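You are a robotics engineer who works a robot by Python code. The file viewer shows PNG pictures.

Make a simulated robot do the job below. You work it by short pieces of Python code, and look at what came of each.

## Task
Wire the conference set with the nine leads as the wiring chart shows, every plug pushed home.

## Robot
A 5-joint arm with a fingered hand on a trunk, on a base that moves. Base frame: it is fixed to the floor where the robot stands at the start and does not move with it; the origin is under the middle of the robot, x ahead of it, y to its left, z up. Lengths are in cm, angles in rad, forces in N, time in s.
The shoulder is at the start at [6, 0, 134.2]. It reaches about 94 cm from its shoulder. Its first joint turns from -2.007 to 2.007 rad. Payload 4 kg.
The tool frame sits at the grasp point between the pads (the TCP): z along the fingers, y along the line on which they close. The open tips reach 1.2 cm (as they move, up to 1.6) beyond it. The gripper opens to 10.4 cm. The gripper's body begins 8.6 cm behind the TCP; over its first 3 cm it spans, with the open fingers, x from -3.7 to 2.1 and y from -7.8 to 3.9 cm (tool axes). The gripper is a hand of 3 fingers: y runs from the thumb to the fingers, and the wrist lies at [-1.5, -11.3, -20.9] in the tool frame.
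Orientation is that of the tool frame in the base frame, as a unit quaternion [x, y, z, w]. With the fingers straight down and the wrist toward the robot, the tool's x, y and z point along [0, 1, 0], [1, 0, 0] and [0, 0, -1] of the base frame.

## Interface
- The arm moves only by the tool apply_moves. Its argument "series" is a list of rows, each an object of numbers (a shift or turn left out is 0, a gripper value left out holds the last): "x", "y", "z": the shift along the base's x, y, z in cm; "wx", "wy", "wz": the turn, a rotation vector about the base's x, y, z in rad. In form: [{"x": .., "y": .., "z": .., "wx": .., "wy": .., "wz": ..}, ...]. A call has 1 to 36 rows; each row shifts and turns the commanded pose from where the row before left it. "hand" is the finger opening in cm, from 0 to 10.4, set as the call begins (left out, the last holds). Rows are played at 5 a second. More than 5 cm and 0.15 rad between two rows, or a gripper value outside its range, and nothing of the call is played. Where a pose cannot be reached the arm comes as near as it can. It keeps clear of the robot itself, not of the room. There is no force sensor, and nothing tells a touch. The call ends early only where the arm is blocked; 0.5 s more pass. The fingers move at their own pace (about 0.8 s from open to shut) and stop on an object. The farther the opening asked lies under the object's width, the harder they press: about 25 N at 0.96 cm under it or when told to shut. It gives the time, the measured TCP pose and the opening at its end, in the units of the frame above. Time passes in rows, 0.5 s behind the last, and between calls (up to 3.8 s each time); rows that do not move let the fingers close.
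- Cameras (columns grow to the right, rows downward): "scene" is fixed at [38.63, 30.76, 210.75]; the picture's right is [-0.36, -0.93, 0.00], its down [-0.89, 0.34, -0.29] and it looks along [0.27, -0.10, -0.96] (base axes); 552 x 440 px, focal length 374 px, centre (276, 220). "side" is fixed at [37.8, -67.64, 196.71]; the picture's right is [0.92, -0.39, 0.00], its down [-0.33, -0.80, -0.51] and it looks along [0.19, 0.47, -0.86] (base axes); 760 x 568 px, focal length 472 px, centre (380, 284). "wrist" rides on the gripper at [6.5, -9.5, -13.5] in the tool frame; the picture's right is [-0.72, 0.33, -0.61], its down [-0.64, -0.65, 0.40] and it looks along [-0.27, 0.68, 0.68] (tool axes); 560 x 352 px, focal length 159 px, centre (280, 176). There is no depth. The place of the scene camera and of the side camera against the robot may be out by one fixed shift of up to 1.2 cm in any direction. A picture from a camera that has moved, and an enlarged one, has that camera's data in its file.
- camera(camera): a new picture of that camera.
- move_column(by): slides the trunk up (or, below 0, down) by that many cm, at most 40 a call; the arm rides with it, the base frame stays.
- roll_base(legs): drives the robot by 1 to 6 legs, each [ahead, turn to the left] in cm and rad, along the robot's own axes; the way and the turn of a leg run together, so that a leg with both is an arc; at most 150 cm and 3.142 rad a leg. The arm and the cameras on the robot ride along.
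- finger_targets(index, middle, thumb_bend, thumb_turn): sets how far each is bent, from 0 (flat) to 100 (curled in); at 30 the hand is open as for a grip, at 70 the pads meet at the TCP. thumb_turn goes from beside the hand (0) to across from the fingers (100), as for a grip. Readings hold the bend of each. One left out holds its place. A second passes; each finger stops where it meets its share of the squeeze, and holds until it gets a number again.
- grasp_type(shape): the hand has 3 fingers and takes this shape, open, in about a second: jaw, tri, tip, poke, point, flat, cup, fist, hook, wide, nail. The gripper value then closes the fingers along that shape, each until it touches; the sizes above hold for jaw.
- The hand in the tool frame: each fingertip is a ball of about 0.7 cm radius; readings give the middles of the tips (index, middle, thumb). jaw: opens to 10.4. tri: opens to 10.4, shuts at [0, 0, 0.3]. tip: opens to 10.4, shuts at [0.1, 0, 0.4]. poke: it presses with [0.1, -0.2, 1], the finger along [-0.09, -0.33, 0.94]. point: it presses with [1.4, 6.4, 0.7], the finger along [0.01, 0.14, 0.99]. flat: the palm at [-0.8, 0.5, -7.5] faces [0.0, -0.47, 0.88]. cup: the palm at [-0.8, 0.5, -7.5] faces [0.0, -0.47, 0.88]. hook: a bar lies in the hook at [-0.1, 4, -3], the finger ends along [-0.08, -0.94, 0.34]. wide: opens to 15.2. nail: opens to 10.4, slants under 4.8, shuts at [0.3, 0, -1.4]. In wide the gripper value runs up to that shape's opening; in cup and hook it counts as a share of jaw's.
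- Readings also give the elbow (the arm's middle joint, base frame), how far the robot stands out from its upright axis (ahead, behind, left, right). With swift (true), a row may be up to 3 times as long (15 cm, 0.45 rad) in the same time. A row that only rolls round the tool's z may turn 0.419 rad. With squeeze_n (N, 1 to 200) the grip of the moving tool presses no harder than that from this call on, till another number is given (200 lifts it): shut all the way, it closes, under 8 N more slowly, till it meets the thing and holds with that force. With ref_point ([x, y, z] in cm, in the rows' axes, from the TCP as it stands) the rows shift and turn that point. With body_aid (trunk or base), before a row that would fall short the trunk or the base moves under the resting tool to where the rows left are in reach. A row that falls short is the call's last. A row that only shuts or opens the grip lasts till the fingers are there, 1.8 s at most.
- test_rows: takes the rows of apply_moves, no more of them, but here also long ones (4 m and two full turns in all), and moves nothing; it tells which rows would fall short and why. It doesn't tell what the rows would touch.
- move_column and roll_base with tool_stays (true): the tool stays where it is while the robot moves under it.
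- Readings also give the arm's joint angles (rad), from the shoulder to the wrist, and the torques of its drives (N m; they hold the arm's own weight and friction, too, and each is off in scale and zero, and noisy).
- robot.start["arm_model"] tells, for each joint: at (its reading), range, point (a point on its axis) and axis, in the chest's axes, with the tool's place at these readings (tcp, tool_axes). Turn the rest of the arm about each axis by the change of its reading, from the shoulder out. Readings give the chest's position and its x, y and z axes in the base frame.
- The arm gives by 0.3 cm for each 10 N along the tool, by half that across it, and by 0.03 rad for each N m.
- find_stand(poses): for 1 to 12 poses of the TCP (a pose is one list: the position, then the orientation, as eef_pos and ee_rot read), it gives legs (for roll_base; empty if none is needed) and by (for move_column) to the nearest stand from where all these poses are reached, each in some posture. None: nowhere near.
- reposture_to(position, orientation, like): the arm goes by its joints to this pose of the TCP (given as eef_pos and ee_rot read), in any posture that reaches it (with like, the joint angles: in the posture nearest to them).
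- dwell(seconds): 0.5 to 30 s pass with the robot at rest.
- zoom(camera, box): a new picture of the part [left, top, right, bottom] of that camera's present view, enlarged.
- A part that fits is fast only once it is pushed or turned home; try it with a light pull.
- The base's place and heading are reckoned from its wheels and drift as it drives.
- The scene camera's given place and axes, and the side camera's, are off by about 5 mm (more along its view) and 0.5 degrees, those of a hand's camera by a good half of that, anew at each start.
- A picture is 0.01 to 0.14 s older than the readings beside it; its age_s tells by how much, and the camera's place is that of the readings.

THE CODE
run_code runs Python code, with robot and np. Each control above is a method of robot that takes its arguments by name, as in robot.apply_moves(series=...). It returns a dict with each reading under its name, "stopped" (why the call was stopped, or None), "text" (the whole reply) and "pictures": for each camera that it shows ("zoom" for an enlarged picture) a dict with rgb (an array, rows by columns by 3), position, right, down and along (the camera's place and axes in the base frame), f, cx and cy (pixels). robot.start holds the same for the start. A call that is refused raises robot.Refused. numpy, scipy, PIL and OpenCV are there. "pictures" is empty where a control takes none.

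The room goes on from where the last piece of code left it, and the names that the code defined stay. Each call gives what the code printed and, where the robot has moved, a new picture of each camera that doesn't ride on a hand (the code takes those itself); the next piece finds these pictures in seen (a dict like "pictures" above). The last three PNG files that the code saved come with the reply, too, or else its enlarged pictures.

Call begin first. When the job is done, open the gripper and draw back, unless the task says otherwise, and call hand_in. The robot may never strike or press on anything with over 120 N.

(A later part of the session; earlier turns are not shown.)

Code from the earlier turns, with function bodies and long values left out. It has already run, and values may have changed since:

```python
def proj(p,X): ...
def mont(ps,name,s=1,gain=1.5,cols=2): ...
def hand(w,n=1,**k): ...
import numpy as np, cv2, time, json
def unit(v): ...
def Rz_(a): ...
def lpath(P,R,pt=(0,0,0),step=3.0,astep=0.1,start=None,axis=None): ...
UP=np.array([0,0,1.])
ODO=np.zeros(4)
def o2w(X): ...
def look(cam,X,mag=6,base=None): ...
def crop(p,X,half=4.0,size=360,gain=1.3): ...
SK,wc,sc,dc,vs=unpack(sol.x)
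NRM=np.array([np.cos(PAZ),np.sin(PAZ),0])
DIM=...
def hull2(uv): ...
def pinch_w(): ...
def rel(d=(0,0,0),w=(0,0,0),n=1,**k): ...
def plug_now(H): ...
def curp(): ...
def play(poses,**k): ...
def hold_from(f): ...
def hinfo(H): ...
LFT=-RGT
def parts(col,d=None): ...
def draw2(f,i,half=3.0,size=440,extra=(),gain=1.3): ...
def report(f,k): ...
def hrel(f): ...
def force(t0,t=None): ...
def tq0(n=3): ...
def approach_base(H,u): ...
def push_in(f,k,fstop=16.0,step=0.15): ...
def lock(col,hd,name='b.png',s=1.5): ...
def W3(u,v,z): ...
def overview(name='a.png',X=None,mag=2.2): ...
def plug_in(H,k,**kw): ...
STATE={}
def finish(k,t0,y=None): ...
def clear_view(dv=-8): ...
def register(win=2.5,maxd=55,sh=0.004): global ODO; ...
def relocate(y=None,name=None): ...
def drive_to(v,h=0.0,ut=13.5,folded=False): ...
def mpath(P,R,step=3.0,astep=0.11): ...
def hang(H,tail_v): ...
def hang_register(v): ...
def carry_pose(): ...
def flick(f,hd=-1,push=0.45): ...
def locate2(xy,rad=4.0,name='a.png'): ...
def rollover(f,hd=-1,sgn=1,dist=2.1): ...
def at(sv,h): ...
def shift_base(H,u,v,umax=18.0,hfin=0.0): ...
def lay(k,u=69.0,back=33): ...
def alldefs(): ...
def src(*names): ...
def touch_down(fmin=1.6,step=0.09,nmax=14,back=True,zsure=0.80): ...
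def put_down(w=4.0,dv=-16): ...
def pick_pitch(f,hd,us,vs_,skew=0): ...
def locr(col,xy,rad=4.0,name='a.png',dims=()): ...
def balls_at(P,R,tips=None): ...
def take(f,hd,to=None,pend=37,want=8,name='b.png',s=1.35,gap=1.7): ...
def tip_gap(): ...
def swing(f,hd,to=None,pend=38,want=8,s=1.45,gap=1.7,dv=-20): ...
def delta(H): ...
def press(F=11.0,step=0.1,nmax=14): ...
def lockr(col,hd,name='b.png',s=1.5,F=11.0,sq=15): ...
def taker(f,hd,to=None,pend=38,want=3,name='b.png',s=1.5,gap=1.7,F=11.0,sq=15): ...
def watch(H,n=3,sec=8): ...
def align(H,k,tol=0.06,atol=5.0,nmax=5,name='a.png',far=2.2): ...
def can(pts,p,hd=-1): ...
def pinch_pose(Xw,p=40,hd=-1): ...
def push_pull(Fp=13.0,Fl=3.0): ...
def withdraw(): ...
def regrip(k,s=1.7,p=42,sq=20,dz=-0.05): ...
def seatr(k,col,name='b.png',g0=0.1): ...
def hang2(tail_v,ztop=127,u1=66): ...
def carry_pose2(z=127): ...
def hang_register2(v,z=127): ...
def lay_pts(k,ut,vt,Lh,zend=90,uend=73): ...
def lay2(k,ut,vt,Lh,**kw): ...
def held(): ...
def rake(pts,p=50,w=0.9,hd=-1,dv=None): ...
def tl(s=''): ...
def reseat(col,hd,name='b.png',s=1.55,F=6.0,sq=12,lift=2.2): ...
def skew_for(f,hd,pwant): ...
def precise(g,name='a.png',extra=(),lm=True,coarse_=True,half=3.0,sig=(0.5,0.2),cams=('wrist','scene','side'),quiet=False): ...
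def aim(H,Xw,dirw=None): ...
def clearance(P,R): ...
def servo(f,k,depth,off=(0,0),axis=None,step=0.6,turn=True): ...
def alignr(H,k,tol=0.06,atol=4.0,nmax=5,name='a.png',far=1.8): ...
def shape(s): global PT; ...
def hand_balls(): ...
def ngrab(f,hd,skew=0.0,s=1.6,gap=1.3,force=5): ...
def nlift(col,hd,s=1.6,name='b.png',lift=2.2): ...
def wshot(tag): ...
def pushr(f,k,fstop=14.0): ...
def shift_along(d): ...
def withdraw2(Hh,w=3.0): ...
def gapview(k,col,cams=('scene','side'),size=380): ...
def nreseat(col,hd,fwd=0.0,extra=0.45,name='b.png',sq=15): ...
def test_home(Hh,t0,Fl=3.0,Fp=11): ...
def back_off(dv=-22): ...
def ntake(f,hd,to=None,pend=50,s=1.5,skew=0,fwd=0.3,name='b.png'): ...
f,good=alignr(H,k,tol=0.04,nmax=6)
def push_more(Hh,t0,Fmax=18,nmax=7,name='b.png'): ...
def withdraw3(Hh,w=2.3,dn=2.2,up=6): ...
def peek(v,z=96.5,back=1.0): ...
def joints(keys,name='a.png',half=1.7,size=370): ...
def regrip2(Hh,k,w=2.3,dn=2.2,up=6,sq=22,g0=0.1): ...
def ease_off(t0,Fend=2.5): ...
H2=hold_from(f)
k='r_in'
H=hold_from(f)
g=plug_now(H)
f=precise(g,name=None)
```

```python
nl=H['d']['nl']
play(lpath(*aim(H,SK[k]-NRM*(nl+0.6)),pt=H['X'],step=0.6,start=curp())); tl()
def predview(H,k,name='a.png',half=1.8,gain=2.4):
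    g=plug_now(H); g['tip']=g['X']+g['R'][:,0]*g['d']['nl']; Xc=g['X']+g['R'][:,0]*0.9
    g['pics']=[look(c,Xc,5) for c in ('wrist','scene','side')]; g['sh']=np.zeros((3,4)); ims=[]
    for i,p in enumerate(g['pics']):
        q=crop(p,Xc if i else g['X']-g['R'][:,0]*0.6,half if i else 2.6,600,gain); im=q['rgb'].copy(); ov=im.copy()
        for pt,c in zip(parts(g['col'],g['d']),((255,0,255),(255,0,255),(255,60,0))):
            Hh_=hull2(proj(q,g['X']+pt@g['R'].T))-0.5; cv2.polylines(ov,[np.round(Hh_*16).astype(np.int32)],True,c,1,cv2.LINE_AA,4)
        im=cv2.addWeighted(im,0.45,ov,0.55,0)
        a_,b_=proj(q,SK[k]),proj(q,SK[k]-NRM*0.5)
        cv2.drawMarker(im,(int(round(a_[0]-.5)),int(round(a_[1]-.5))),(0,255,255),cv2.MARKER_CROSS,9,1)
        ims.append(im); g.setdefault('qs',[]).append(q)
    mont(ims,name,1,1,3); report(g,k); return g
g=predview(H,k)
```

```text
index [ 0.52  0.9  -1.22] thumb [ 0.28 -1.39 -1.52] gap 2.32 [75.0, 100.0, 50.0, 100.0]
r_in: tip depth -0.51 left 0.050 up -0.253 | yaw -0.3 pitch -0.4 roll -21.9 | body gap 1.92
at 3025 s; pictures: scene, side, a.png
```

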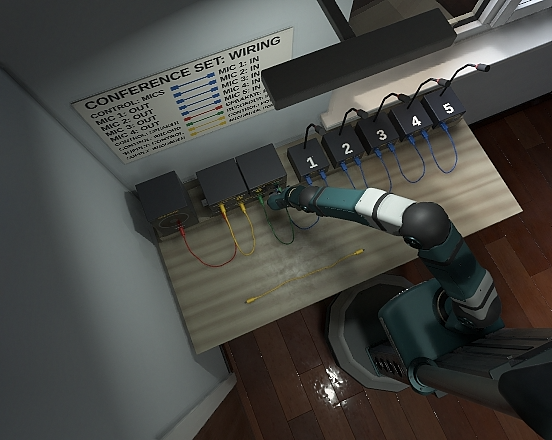

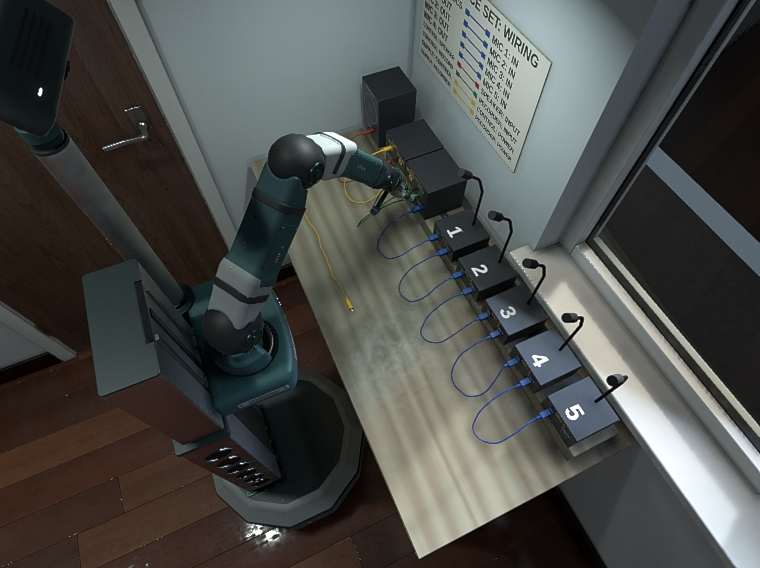

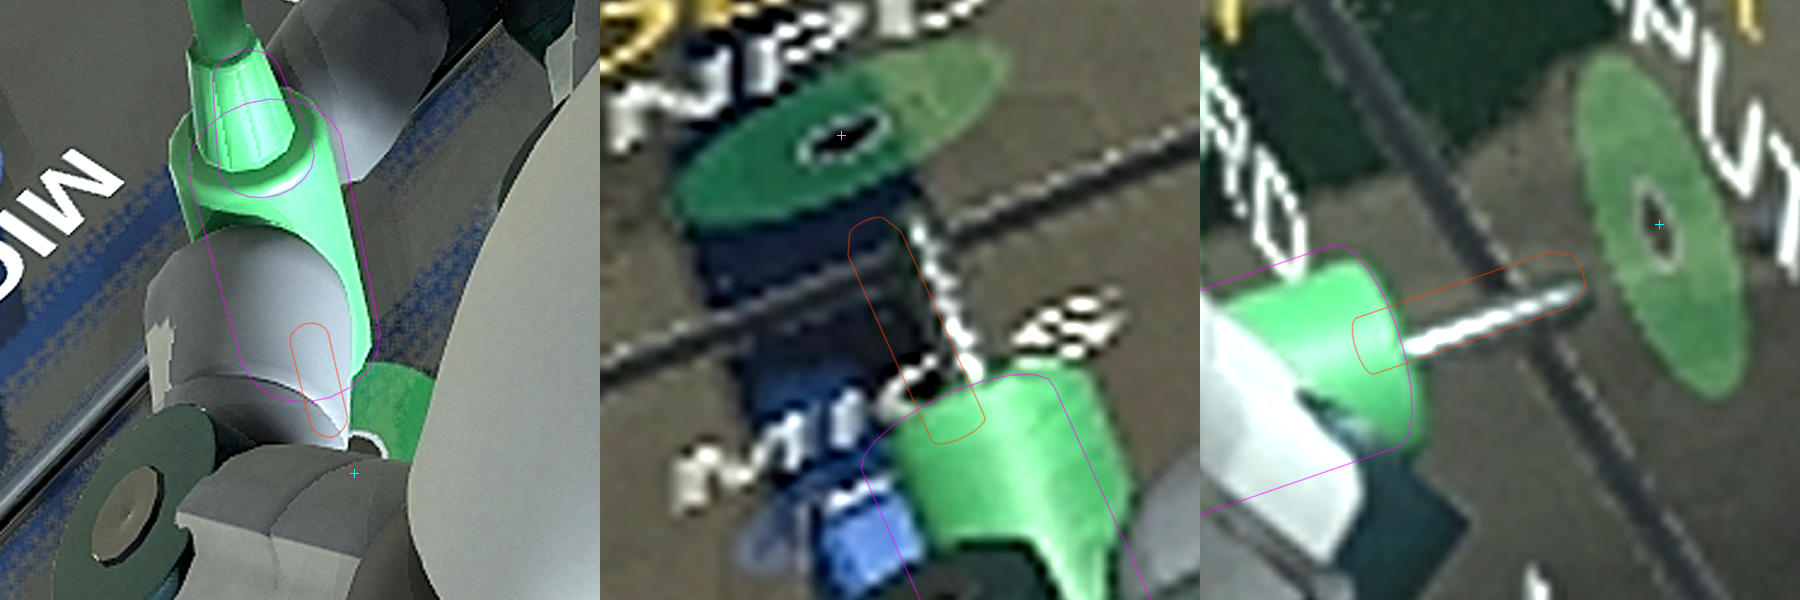

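```python
def ray_(q,uv):
    d=q['along']+q['right']*(uv[0]-q['cx'])/q['f']+q['down']*(uv[1]-q['cy'])/q['f']; return q['position'],unit(d)
def tri_(rs):
    A=sum(np.eye(3)-np.outer(d,d) for p,d in rs); b=sum((np.eye(3)-np.outer(d,d))@p for p,d in rs); X=np.linalg.solve(A,b)
    return X,[round(float(np.linalg.norm(np.cross(X-p,d))),3) for p,d in rs]
q1,q2=g['qs'][1],g['qs'][2]
T,e=tri_([ray_(q1,(912-600,207)),ray_(q2,(1592-1200,293))]); d=T-SK[k]; print('tip',d@NRM,d@LFT,d[2],e)
S_,e=tri_([ray_(q1,(843-600,137)),ray_(q2,(1656-1200,226))]); d=S_-SK[k]; print('sock',d@NRM,d@LFT,d[2],e)
g2=dict(g); g2.pop('qs'); g2['X']=g['X']+(T-g['tip']); g2['tip']=T
f=precise(g2,name=None,coarse_=False); report(f,k); hinfo(hold_from(f)); print(delta(hold_from(f)))
mont([draw2(f,i,2.6,600,extra=[SK[k]],gain=2.2) for i in range(3)],'a.png',1,1,3)
```

```text
tip -0.5518587312551044 -0.22608578992877076 -0.11532473636519569 [0.003, 0.003]
sock -0.018556053355412234 -0.0031138867057303177 0.0010215781259006462 [0.004, 0.004]
lm ['c_mic*', 'm1i*'] [0. 0.] [ 0.113 -0.048  0.019  0.    -0.    -0.001]
g X [82.527 13.109 91.426] az/pitch/roll deg [  1.1   0.5 -21.8] sd [0.014 0.013 0.025 0.01  0.018 0.014] rms [0.64 0.6  0.25] n [5, 13, 8]
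r_in: tip depth -0.51 left -0.125 up -0.216 | yaw -0.9 pitch 0.5 roll -21.8 | body gap 1.92
in hand: X [-0.883 -0.303 -0.054] p 48.7 skew 0.2 roll 0.3
(0.14, 1.83)
at 3025 s; pictures: a.png
```

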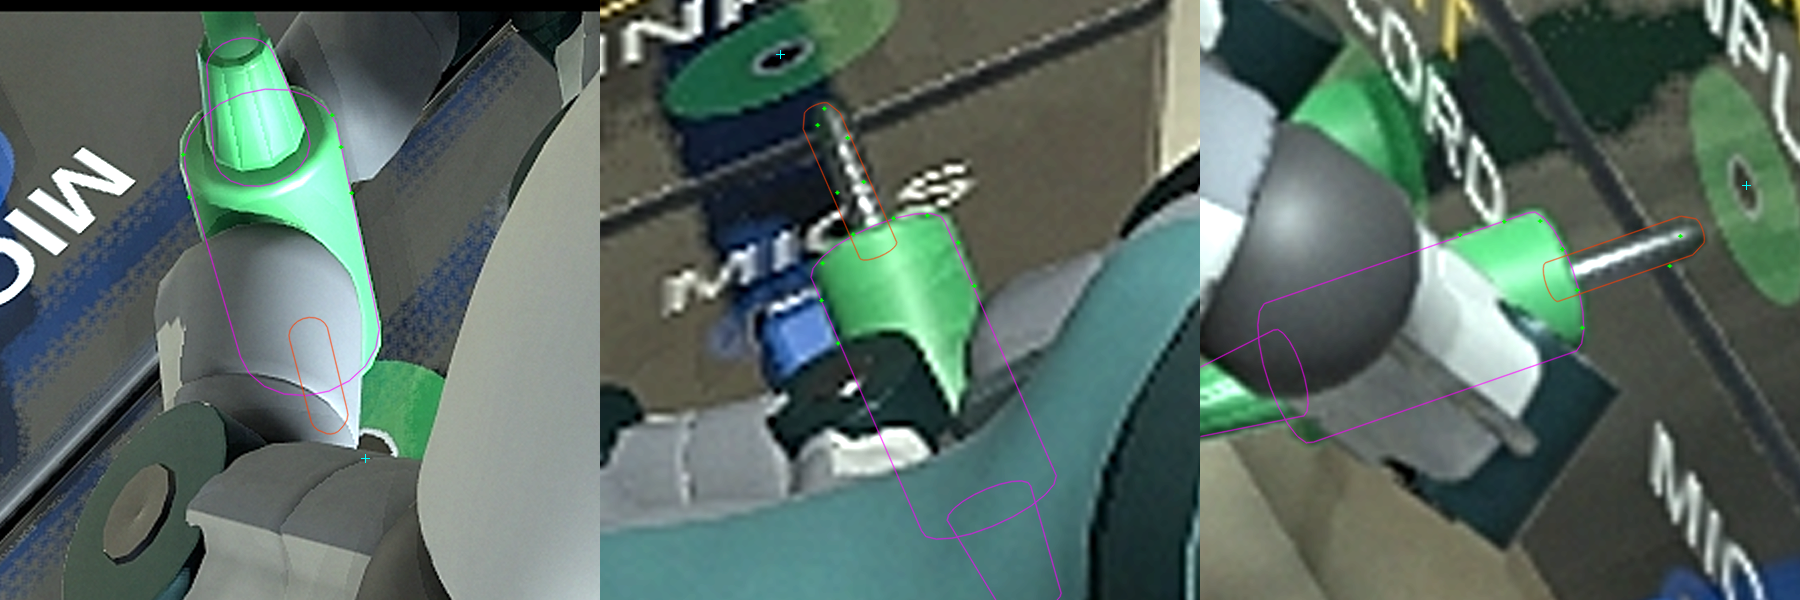

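```python
g=servo(f,k,-0.35,off=(0.02,-0.02),turn=False); held()
f=precise(g,name=None,coarse_=False); report(f,k); hinfo(hold_from(f)); tl()
mont([draw2(f,i,2.4,600,extra=[SK[k]],gain=2.2) for i in range(3)],'a.png',1,1,3)
```

```text
lm ['c_mic*', 'm1i*', 'c_spk*'] [0. 0. 0.] [-0.002 -0.134 -0.051 -0.001  0.    -0.001]
g X [82.654 13.237 91.55 ] az/pitch/roll deg [ -0.5  -2.6 -21.9] sd [0.014 0.011 0.022 0.01  0.013 0.014] rms [0.79 0.71 0.46] n [2, 16, 11]
r_in: tip depth -0.39 left -0.042 up -0.168 | yaw -2.5 pitch -2.6 roll -21.9 | body gap 1.79
in hand: X [-0.833 -0.367  0.046] p 45.3 skew -0.2 roll 0.4
 index [ 0.52  0.9  -1.22] thumb [ 0.28 -1.39 -1.52] gap 2.32 [75.0, 100.0, 50.0, 100.0]
at 3026 s; pictures: scene, side, a.png
```

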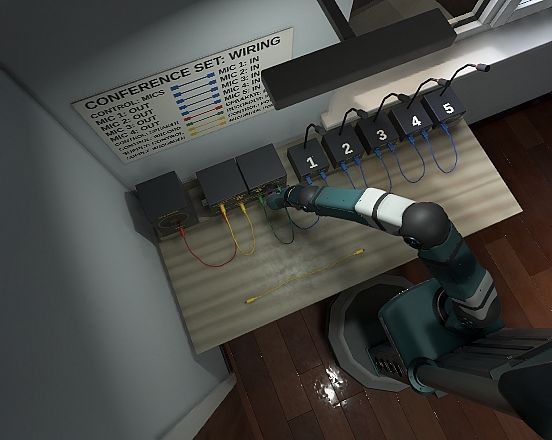

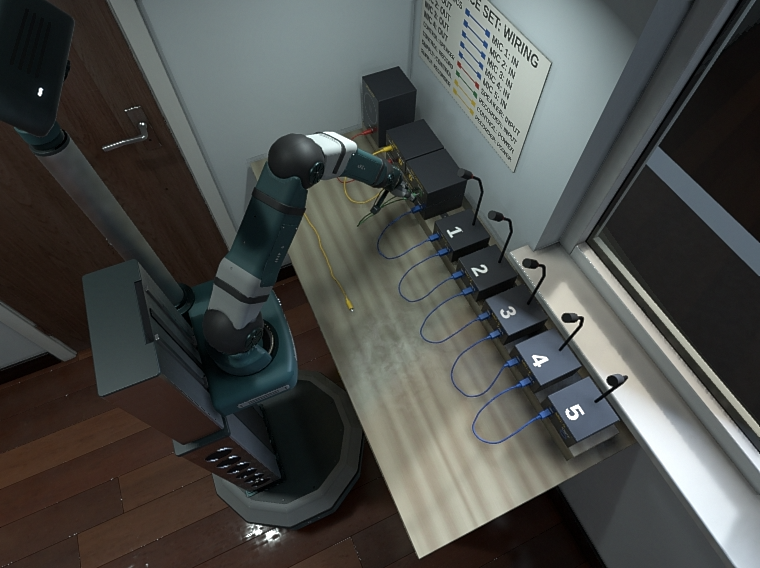

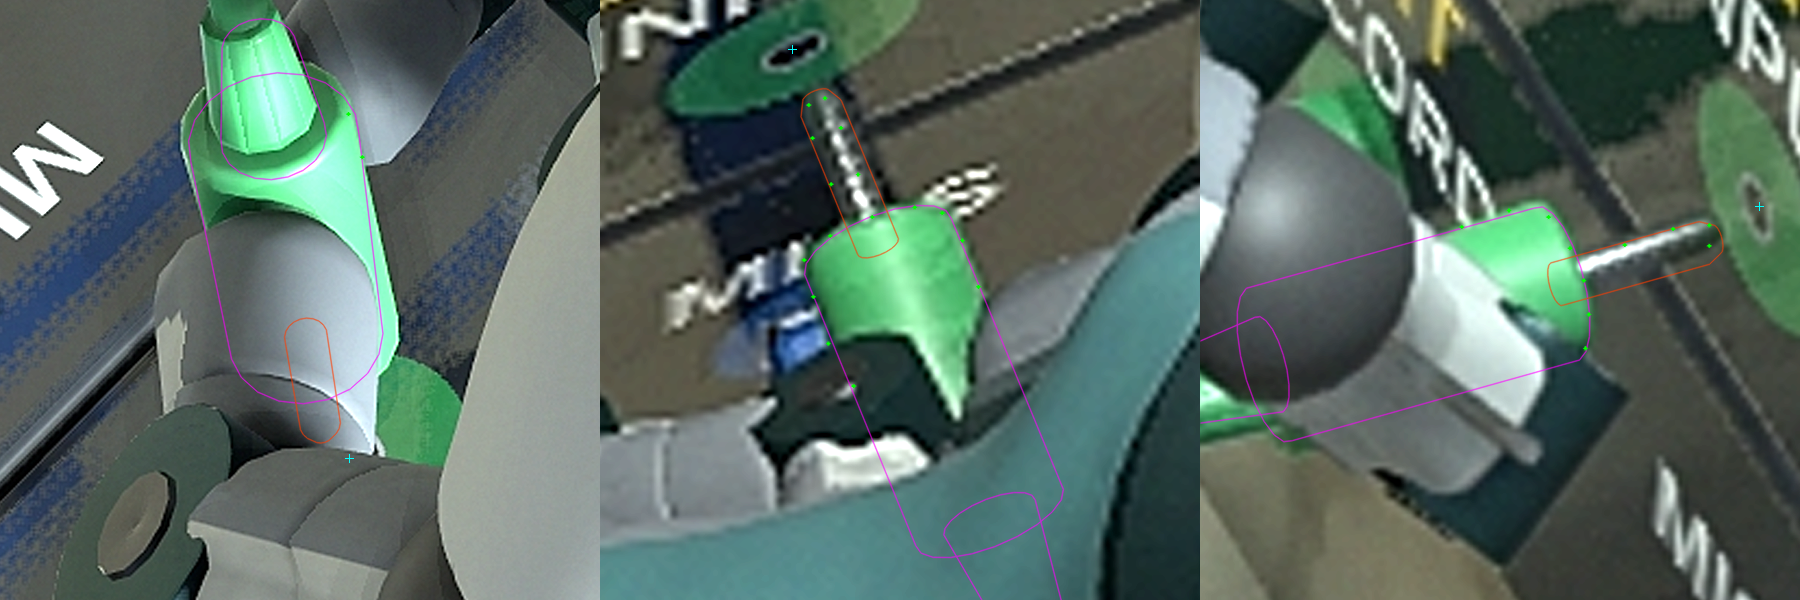

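```python
def axisview(k,name='a.png',cams=('scene','side'),L=(-3.2,0.6),w=1.0,ppc=300,gain=2.2,n=3):
    ims=[]; info=[]
    for c in cams:
        acc=0
        for _ in range(n):
            p=look(c,SK[k]-NRM*1.2,4); vd=unit(SK[k]-p['position']); e=unit(np.cross(vd,NRM)); e*=np.sign(e@LFT)
            uu,ee=np.meshgrid(np.arange(L[0],L[1],1/ppc),np.arange(w,-w,-1/ppc))
            Pp=SK[k]+uu[...,None]*NRM+ee[...,None]*e; px=proj(p,Pp.reshape(-1,3)).reshape(uu.shape+(2,))-0.5
            acc=acc+cv2.remap(p['rgb'].astype(np.float32),px[...,0].astype(np.float32),px[...,1].astype(np.float32),cv2.INTER_CUBIC)
        im=np.clip(255*(np.clip(acc/n,0,255)/255*gain)**0.85,0,255).astype(np.uint8); raw=acc/n
        y0=int(w*ppc)
        for dy,col in ((0,(255,0,0)),(0.175,(0,255,255)),(-0.175,(0,255,255)),(0.63,(255,0,255)),(-0.63,(255,0,255))):
            for x in range(0,im.shape[1],40): cv2.line(im,(x,int(y0-dy*ppc)),(x+8,int(y0-dy*ppc)),col,1)
        ims.append(im); info.append((e@LFT,e[2])); print(c,'up in the picture = left %.2f, z %.2f'%info[-1])
    from PIL import Image
    Image.fromarray(np.vstack(ims)).save(name); return np.array(info)
EA=axisview(k)
```

```text
scene up in the picture = left 0.99, z -0.16
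side up in the picture = left 0.80, z 0.60
at 3026 s; pictures: a.png
```

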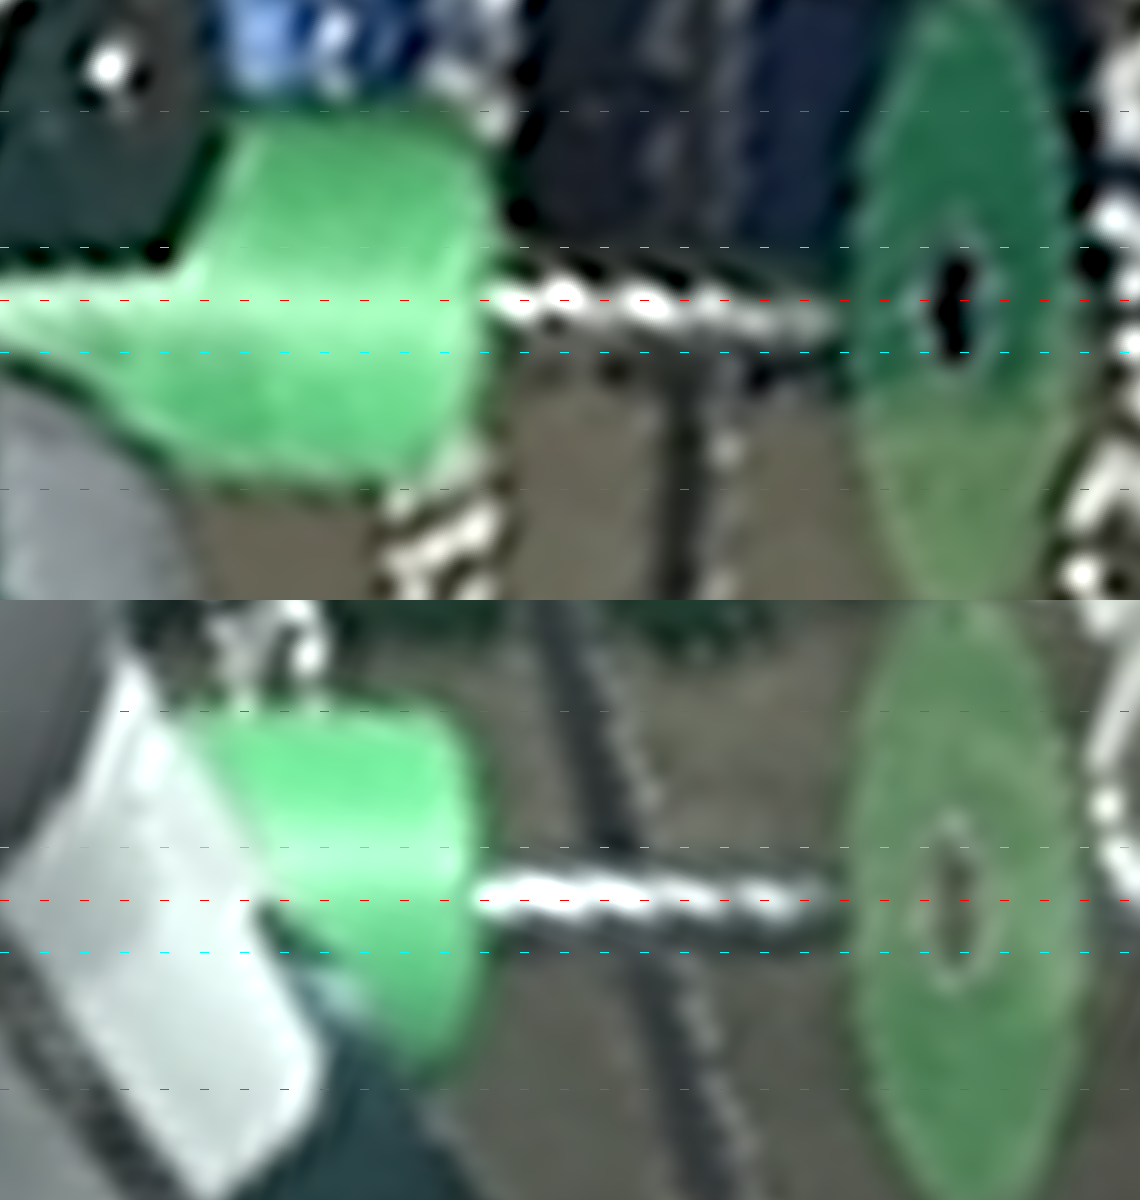

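```python
def setplug(f,k,depth,left,up,yaw=0,pitch=0):
    g=dict(f); a=unit(NRM+LFT*np.tan(np.radians(yaw))+UP*np.tan(np.radians(pitch))); R=f['R']; y=unit(np.cross(R[:,2],a)); g['R']=np.c_[a,y,np.cross(a,y)]
    g['tip']=SK[k]+NRM*depth+LFT*left+UP*up; g['X']=g['tip']-a*f['d']['nl']; return g
print(src('hrel'))
f=setplug(f,k,-0.39,-0.03,0.02,-2.0,0); STATE.update(f=f,k=k)
ok,t0=pushr(f,k); Hh=hrel(f)
EA=axisview(k,n=1)
```

```text
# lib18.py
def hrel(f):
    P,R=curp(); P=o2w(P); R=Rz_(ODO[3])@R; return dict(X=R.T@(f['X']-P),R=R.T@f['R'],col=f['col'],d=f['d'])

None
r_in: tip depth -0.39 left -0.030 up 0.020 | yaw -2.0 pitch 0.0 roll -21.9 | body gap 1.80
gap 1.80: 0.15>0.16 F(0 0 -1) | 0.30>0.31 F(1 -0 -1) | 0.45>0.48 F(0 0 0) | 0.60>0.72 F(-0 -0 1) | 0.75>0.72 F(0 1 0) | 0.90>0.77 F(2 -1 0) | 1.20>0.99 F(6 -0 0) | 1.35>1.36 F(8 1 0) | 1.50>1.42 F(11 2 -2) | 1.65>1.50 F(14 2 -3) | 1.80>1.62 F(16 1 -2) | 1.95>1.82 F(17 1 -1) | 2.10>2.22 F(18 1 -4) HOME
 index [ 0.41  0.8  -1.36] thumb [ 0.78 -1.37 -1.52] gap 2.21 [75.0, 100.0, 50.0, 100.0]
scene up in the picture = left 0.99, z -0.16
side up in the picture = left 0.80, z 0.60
at 3034 s; pictures: scene, side, a.png
```

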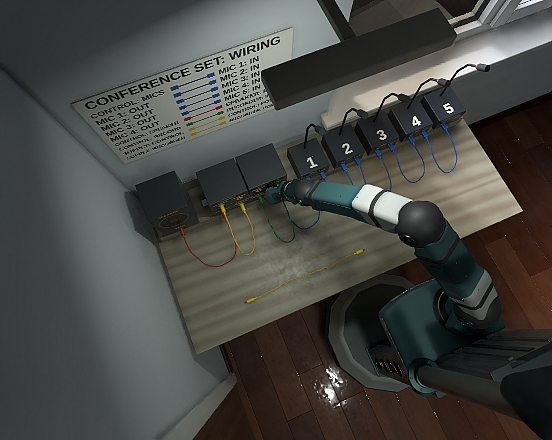

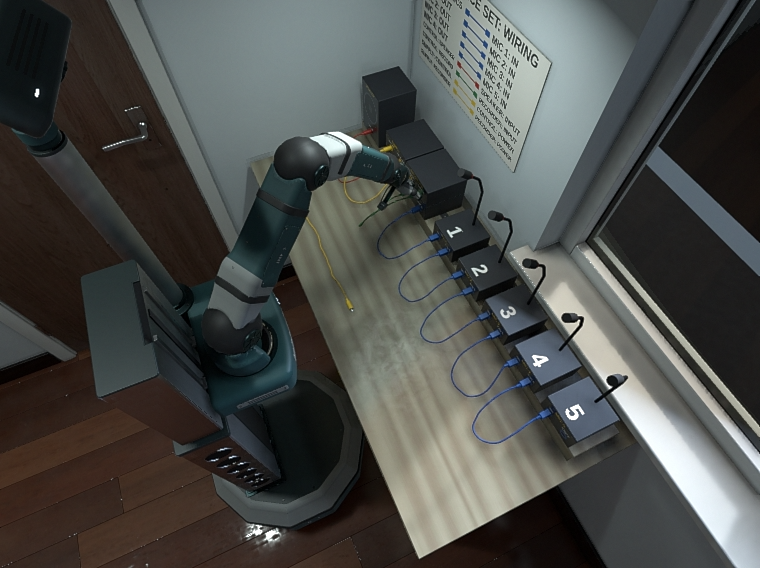

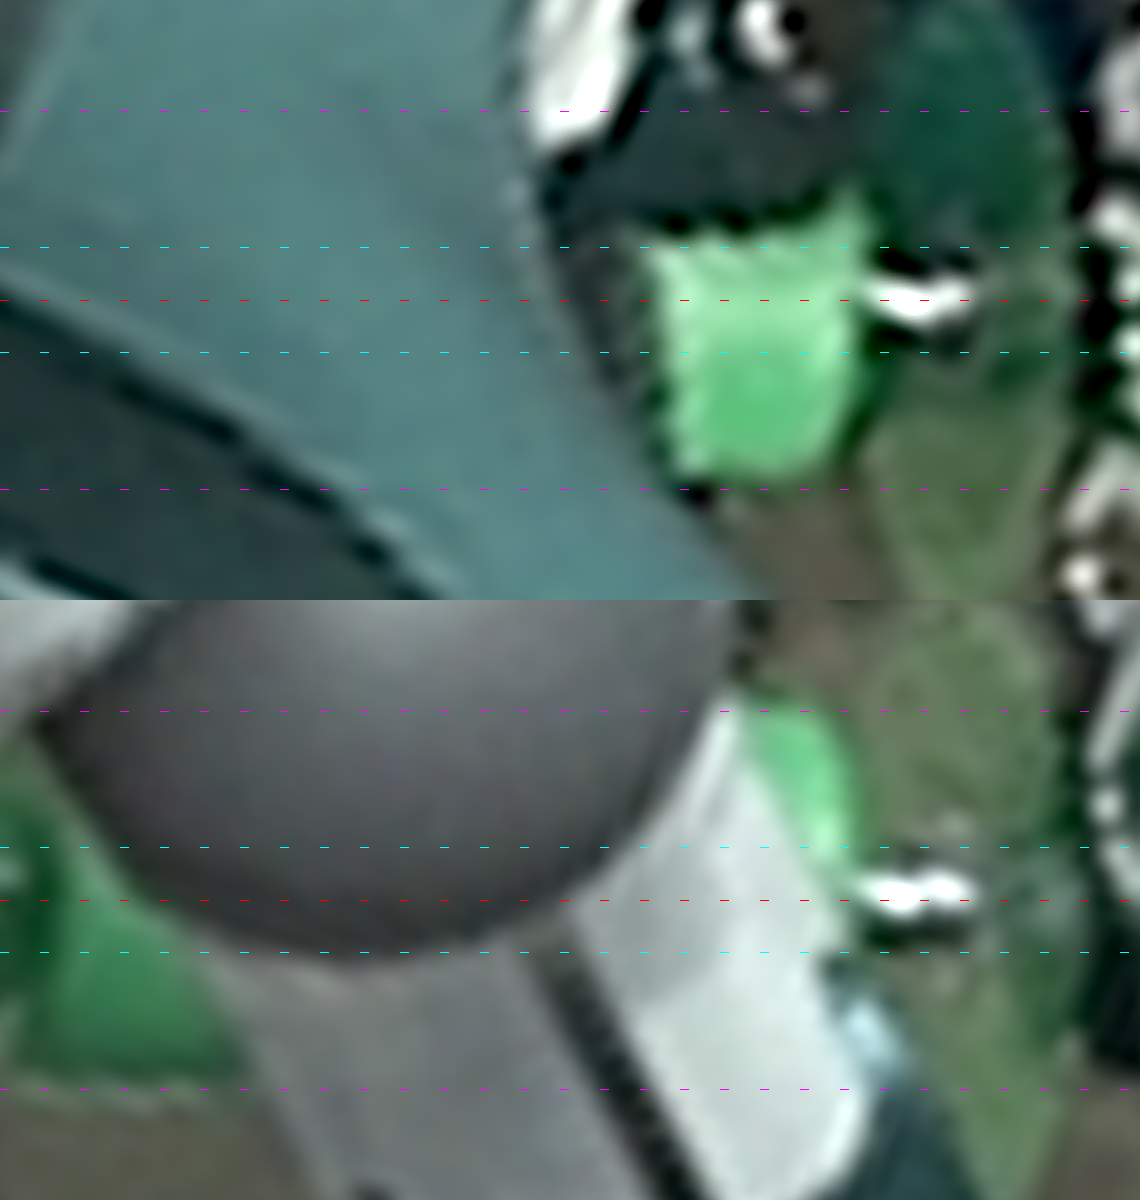

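```python
print(src('regrip2')); print(src('shift_along')); print(src('gapview')); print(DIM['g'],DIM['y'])
P,R=curp(); Pw=o2w(P); Rw=Rz_(ODO[3])@R
STATE.update(Hh=Hh,X=Pw+Rw@Hh['X'],a=Rw@Hh['R'][:,0]); ease_off(t0); tl(); d=pinch_w()-SK[k]; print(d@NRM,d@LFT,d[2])
Xp=SK[k]-NRM*1.8; mont([crop(look(c,Xp,6),Xp,3.2,600,2.0) for c in ('wrist','scene','side')],'a.png',1,1,3)
```

```text
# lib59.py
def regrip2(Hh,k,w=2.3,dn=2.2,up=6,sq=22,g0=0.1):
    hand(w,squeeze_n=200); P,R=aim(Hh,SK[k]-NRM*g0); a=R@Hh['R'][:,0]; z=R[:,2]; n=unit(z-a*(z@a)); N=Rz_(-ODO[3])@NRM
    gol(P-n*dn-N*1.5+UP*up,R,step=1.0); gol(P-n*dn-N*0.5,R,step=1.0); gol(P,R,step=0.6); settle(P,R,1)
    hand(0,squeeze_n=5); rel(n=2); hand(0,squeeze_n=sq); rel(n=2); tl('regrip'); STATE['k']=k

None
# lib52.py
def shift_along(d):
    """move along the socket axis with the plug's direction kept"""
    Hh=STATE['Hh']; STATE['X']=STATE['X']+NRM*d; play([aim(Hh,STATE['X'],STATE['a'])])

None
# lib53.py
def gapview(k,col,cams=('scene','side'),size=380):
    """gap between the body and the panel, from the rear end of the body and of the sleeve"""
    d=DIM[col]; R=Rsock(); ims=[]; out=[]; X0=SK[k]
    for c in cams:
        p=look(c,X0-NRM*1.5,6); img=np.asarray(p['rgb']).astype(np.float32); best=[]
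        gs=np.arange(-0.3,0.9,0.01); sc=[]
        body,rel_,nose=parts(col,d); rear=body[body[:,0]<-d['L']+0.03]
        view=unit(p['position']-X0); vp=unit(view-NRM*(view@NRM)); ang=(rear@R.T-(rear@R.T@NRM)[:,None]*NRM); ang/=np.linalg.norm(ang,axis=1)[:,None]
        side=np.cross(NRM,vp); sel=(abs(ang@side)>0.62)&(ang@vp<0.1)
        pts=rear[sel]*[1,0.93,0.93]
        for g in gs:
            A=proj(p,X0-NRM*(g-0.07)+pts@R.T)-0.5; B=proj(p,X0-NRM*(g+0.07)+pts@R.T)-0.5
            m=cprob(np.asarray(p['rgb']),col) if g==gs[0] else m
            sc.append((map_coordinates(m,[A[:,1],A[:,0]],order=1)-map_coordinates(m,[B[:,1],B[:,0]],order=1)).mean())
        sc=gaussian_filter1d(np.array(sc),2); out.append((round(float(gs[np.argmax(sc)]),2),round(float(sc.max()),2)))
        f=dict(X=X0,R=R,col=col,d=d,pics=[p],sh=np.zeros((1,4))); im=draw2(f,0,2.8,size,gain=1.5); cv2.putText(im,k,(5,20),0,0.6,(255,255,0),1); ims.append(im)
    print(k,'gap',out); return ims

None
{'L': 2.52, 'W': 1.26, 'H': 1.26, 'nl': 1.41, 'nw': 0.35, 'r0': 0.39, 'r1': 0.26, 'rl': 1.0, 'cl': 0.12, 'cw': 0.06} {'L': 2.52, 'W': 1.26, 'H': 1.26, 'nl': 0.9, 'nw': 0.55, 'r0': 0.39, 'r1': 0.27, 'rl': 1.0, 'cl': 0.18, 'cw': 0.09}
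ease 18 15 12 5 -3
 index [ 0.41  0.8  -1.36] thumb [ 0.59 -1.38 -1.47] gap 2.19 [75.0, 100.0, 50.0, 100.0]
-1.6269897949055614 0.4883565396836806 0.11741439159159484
at 3036 s; pictures: scene, side, a.png
```

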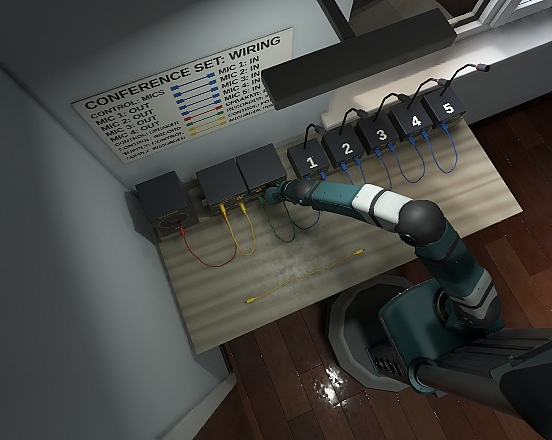

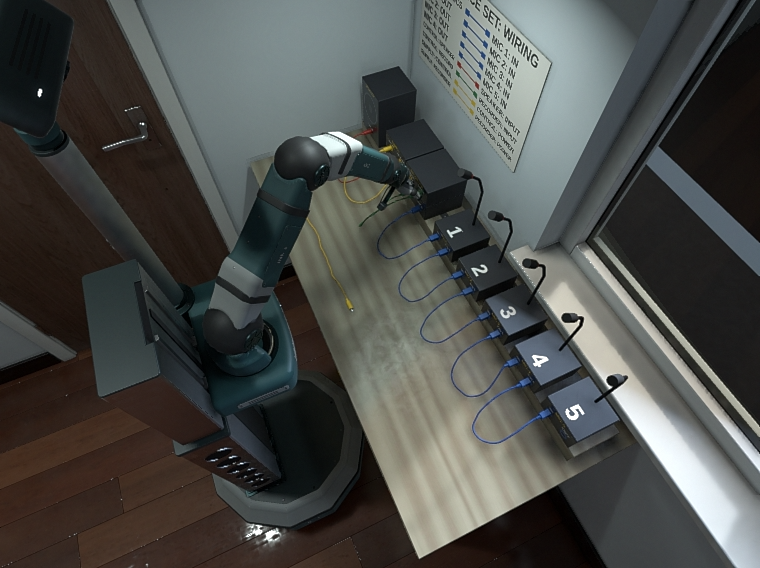

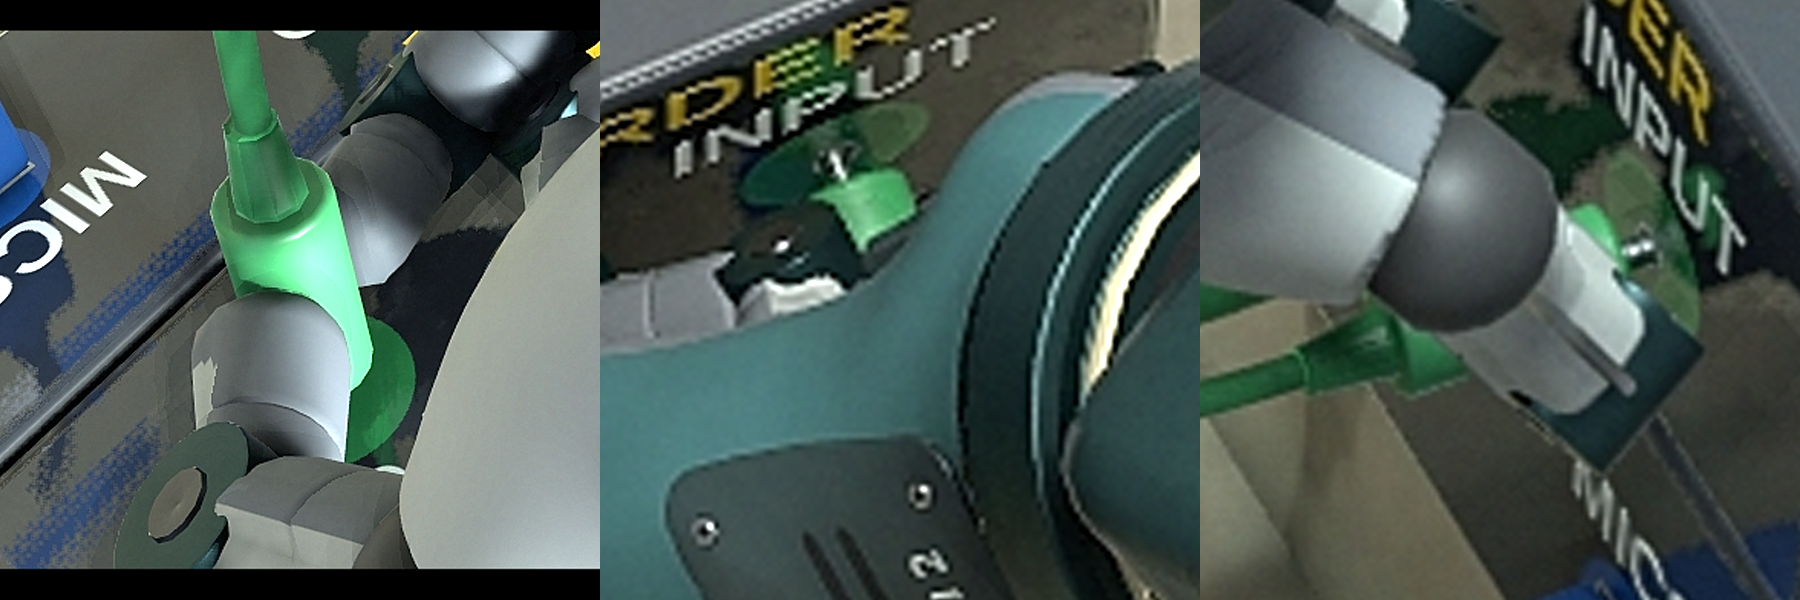

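```python
hand(DIM['g']['W']+0.5,squeeze_n=5); rel(n=1); tl('open')
for _ in range(3): shift_along(-0.35)
hand(0,squeeze_n=5); rel(n=2); tl('shut'); hand(0,squeeze_n=30); rel(n=2); tl('firm'); d=pinch_w()-SK[k]; print(d@NRM,d@LFT,d[2],force(t0))
Xp=SK[k]-NRM*1.8; mont([crop(look(c,Xp,6),Xp,3.2,600,2.0) for c in ('wrist','scene','side')],'a.png',1,1,3)
```

```text
open index [ 0.34  1.77 -1.4 ] thumb [ 0.21 -1.68 -1.5 ] gap 3.45 [72.0, 93.0, 50.0, 100.0]
shut index [ 0.29  0.87 -1.4 ] thumb [ 0.32 -1.53 -1.49] gap 2.40 [75.0, 96.0, 50.0, 100.0]
firm index [ 0.36  0.9  -1.34] thumb [ 0.18 -1.36 -1.41] gap 2.27 [75.0, 100.0, 50.0, 100.0]
-2.8963506719151932 0.44713534369189945 0.11171837617158076 [ 2.598  1.245 -1.205]
at 3043 s; pictures: scene, side, a.png
```

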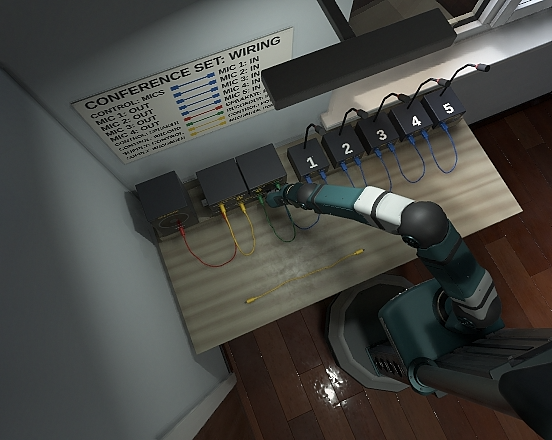

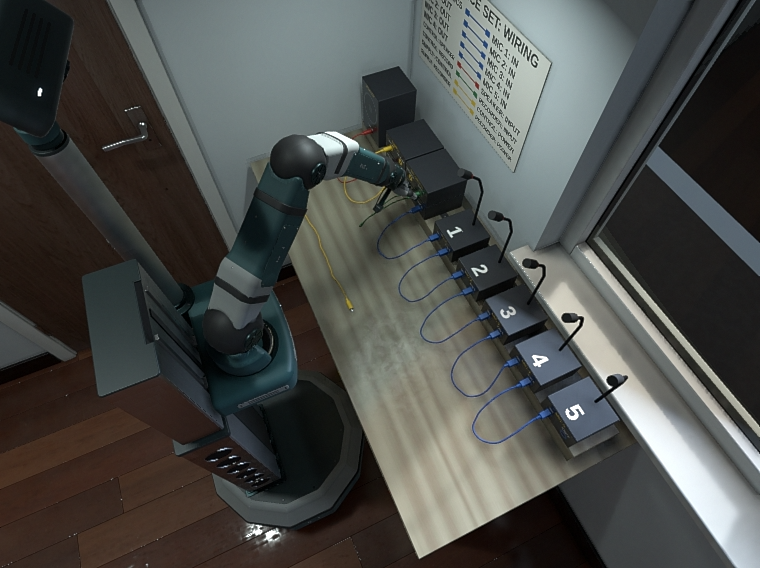

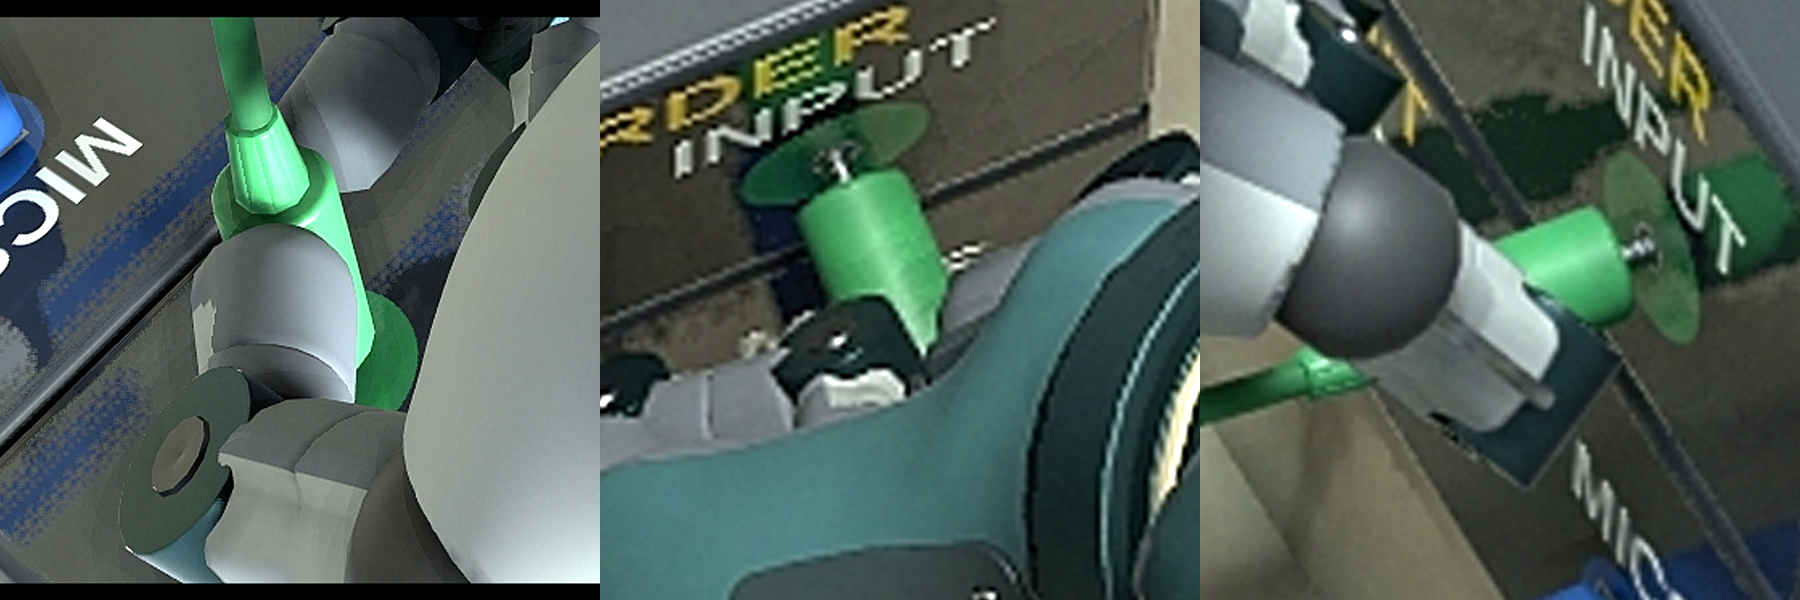

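```python
def pushsteps(t0,k,n=10,Fmax=24,step=0.12,dmax=1.3,name='a.png'):
    p0=pinch_w(); log=[]; ims=[]; Xp=SK[k]-NRM*0.8
    for i in range(n):
        shift_along(step); F=force(t0); d=(pinch_w()-p0)@NRM; log.append('%.2f F(%.0f %.0f %.0f)'%(d,*F))
        im=crop(look('side',Xp,4),Xp,1.8,300,2.0)['rgb'].copy(); cv2.putText(im,'%.2f %.0fN'%(d,F[0]),(5,20),0,0.6,(255,255,0),1); ims.append(im)
        if F[0]>Fmax or d>dmax or np.linalg.norm(F[1:])>10: break
    print(' | '.join(log)); tl()
    while len(ims)%5: ims.append(np.zeros_like(ims[0]))
    from PIL import Image
    Image.fromarray(np.vstack([np.hstack(ims[i:i+5]) for i in range(0,len(ims),5)])).save(name)
pushsteps(t0,k,n=10,Fmax=23)
```

```text
0.01 F(5 -0 -1) | 0.07 F(7 1 -1) | 0.15 F(13 -2 -3) | 0.51 F(14 -0 -4) | 0.64 F(11 2 -8) | 0.64 F(12 5 -9)
 index [ 0.35  0.89 -1.43] thumb [ 0.51 -1.37 -1.5 ] gap 2.27 [75.0, 100.0, 50.0, 100.0]
at 3046 s; pictures: scene, side, a.png
```

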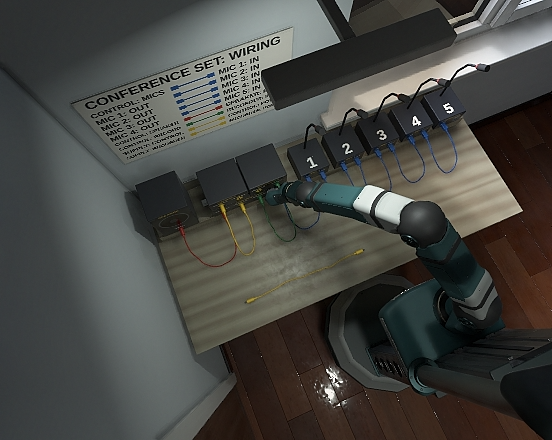

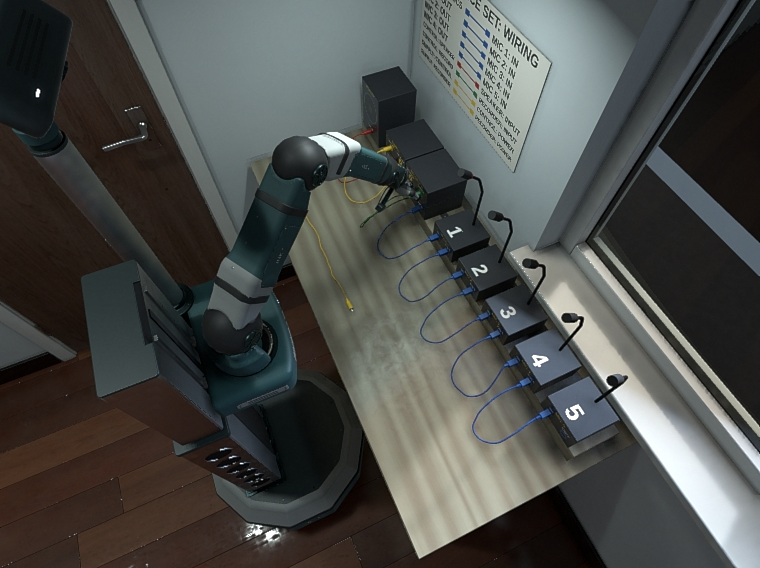

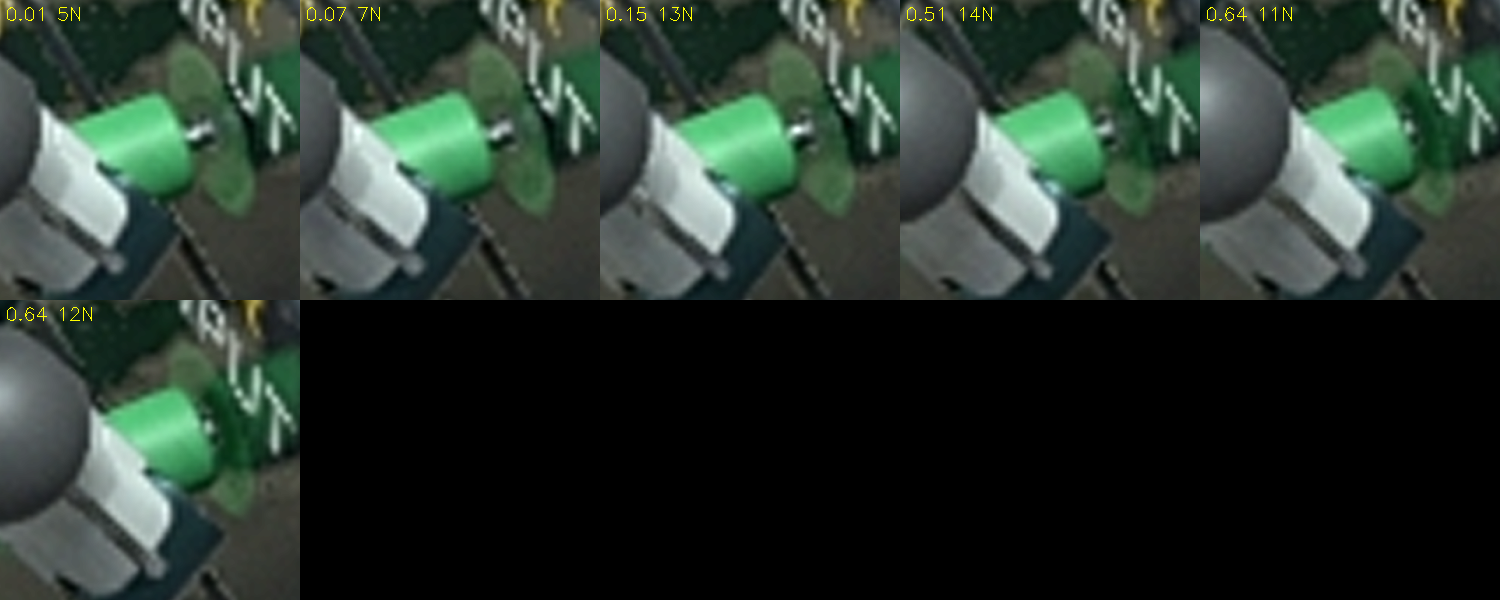

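```python
def comply(t0,n=3,kk=0.015):
    for i in range(n):
        F=force(t0)
        if np.linalg.norm(F[1:])<2.5: break
        STATE['X']=STATE['X']-(LFT*F[1]+UP*F[2])*kk; shift_along(0)
    return force(t0)
def pushsteps(t0,k,n=10,Fmax=24,step=0.12,dmax=1.3,name='a.png',kk=0.012,cam='side'):
    p0=pinch_w(); log=[]; ims=[]; Xp=SK[k]-NRM*0.8; F=force(t0)
    for i in range(n):
        if np.linalg.norm(F[1:])>2.5: STATE['X']=STATE['X']-(LFT*F[1]+UP*F[2])*kk
        shift_along(step); F=force(t0); d=(pinch_w()-p0)@NRM; log.append('%.2f F(%.0f %.0f %.0f)'%(d,*F))
        im=crop(look(cam,Xp,4),Xp,1.8,300,2.0)['rgb'].copy(); cv2.putText(im,'%.2f %.0fN'%(d,F[0]),(5,20),0,0.6,(255,255,0),1); ims.append(im)
        if F[0]>Fmax or d>dmax or np.linalg.norm(F[1:])>11: break
    print(' | '.join(log)); tl()
    while len(ims)%5: ims.append(np.zeros_like(ims[0]))
    from PIL import Image
    Image.fromarray(np.vstack([np.hstack(ims[i:i+5]) for i in range(0,len(ims),5)])).save(name)
print(comply(t0,2)); pushsteps(t0,k,n=6,Fmax=21,step=0.1,dmax=0.8)
```

```text
[12.279 -0.425 -3.477]
0.23 F(12 -1 1) | 0.35 F(10 -2 3) | 0.38 F(11 2 3) | 0.27 F(13 3 1) | 0.49 F(15 1 3) | 0.45 F(18 -4 4)
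 index [ 0.39  0.95 -1.45] thumb [ 0.63 -1.47 -1.5 ] gap 2.43 [75.0, 100.0, 50.0, 100.0]
at 3050 s; pictures: scene, side, a.png
```

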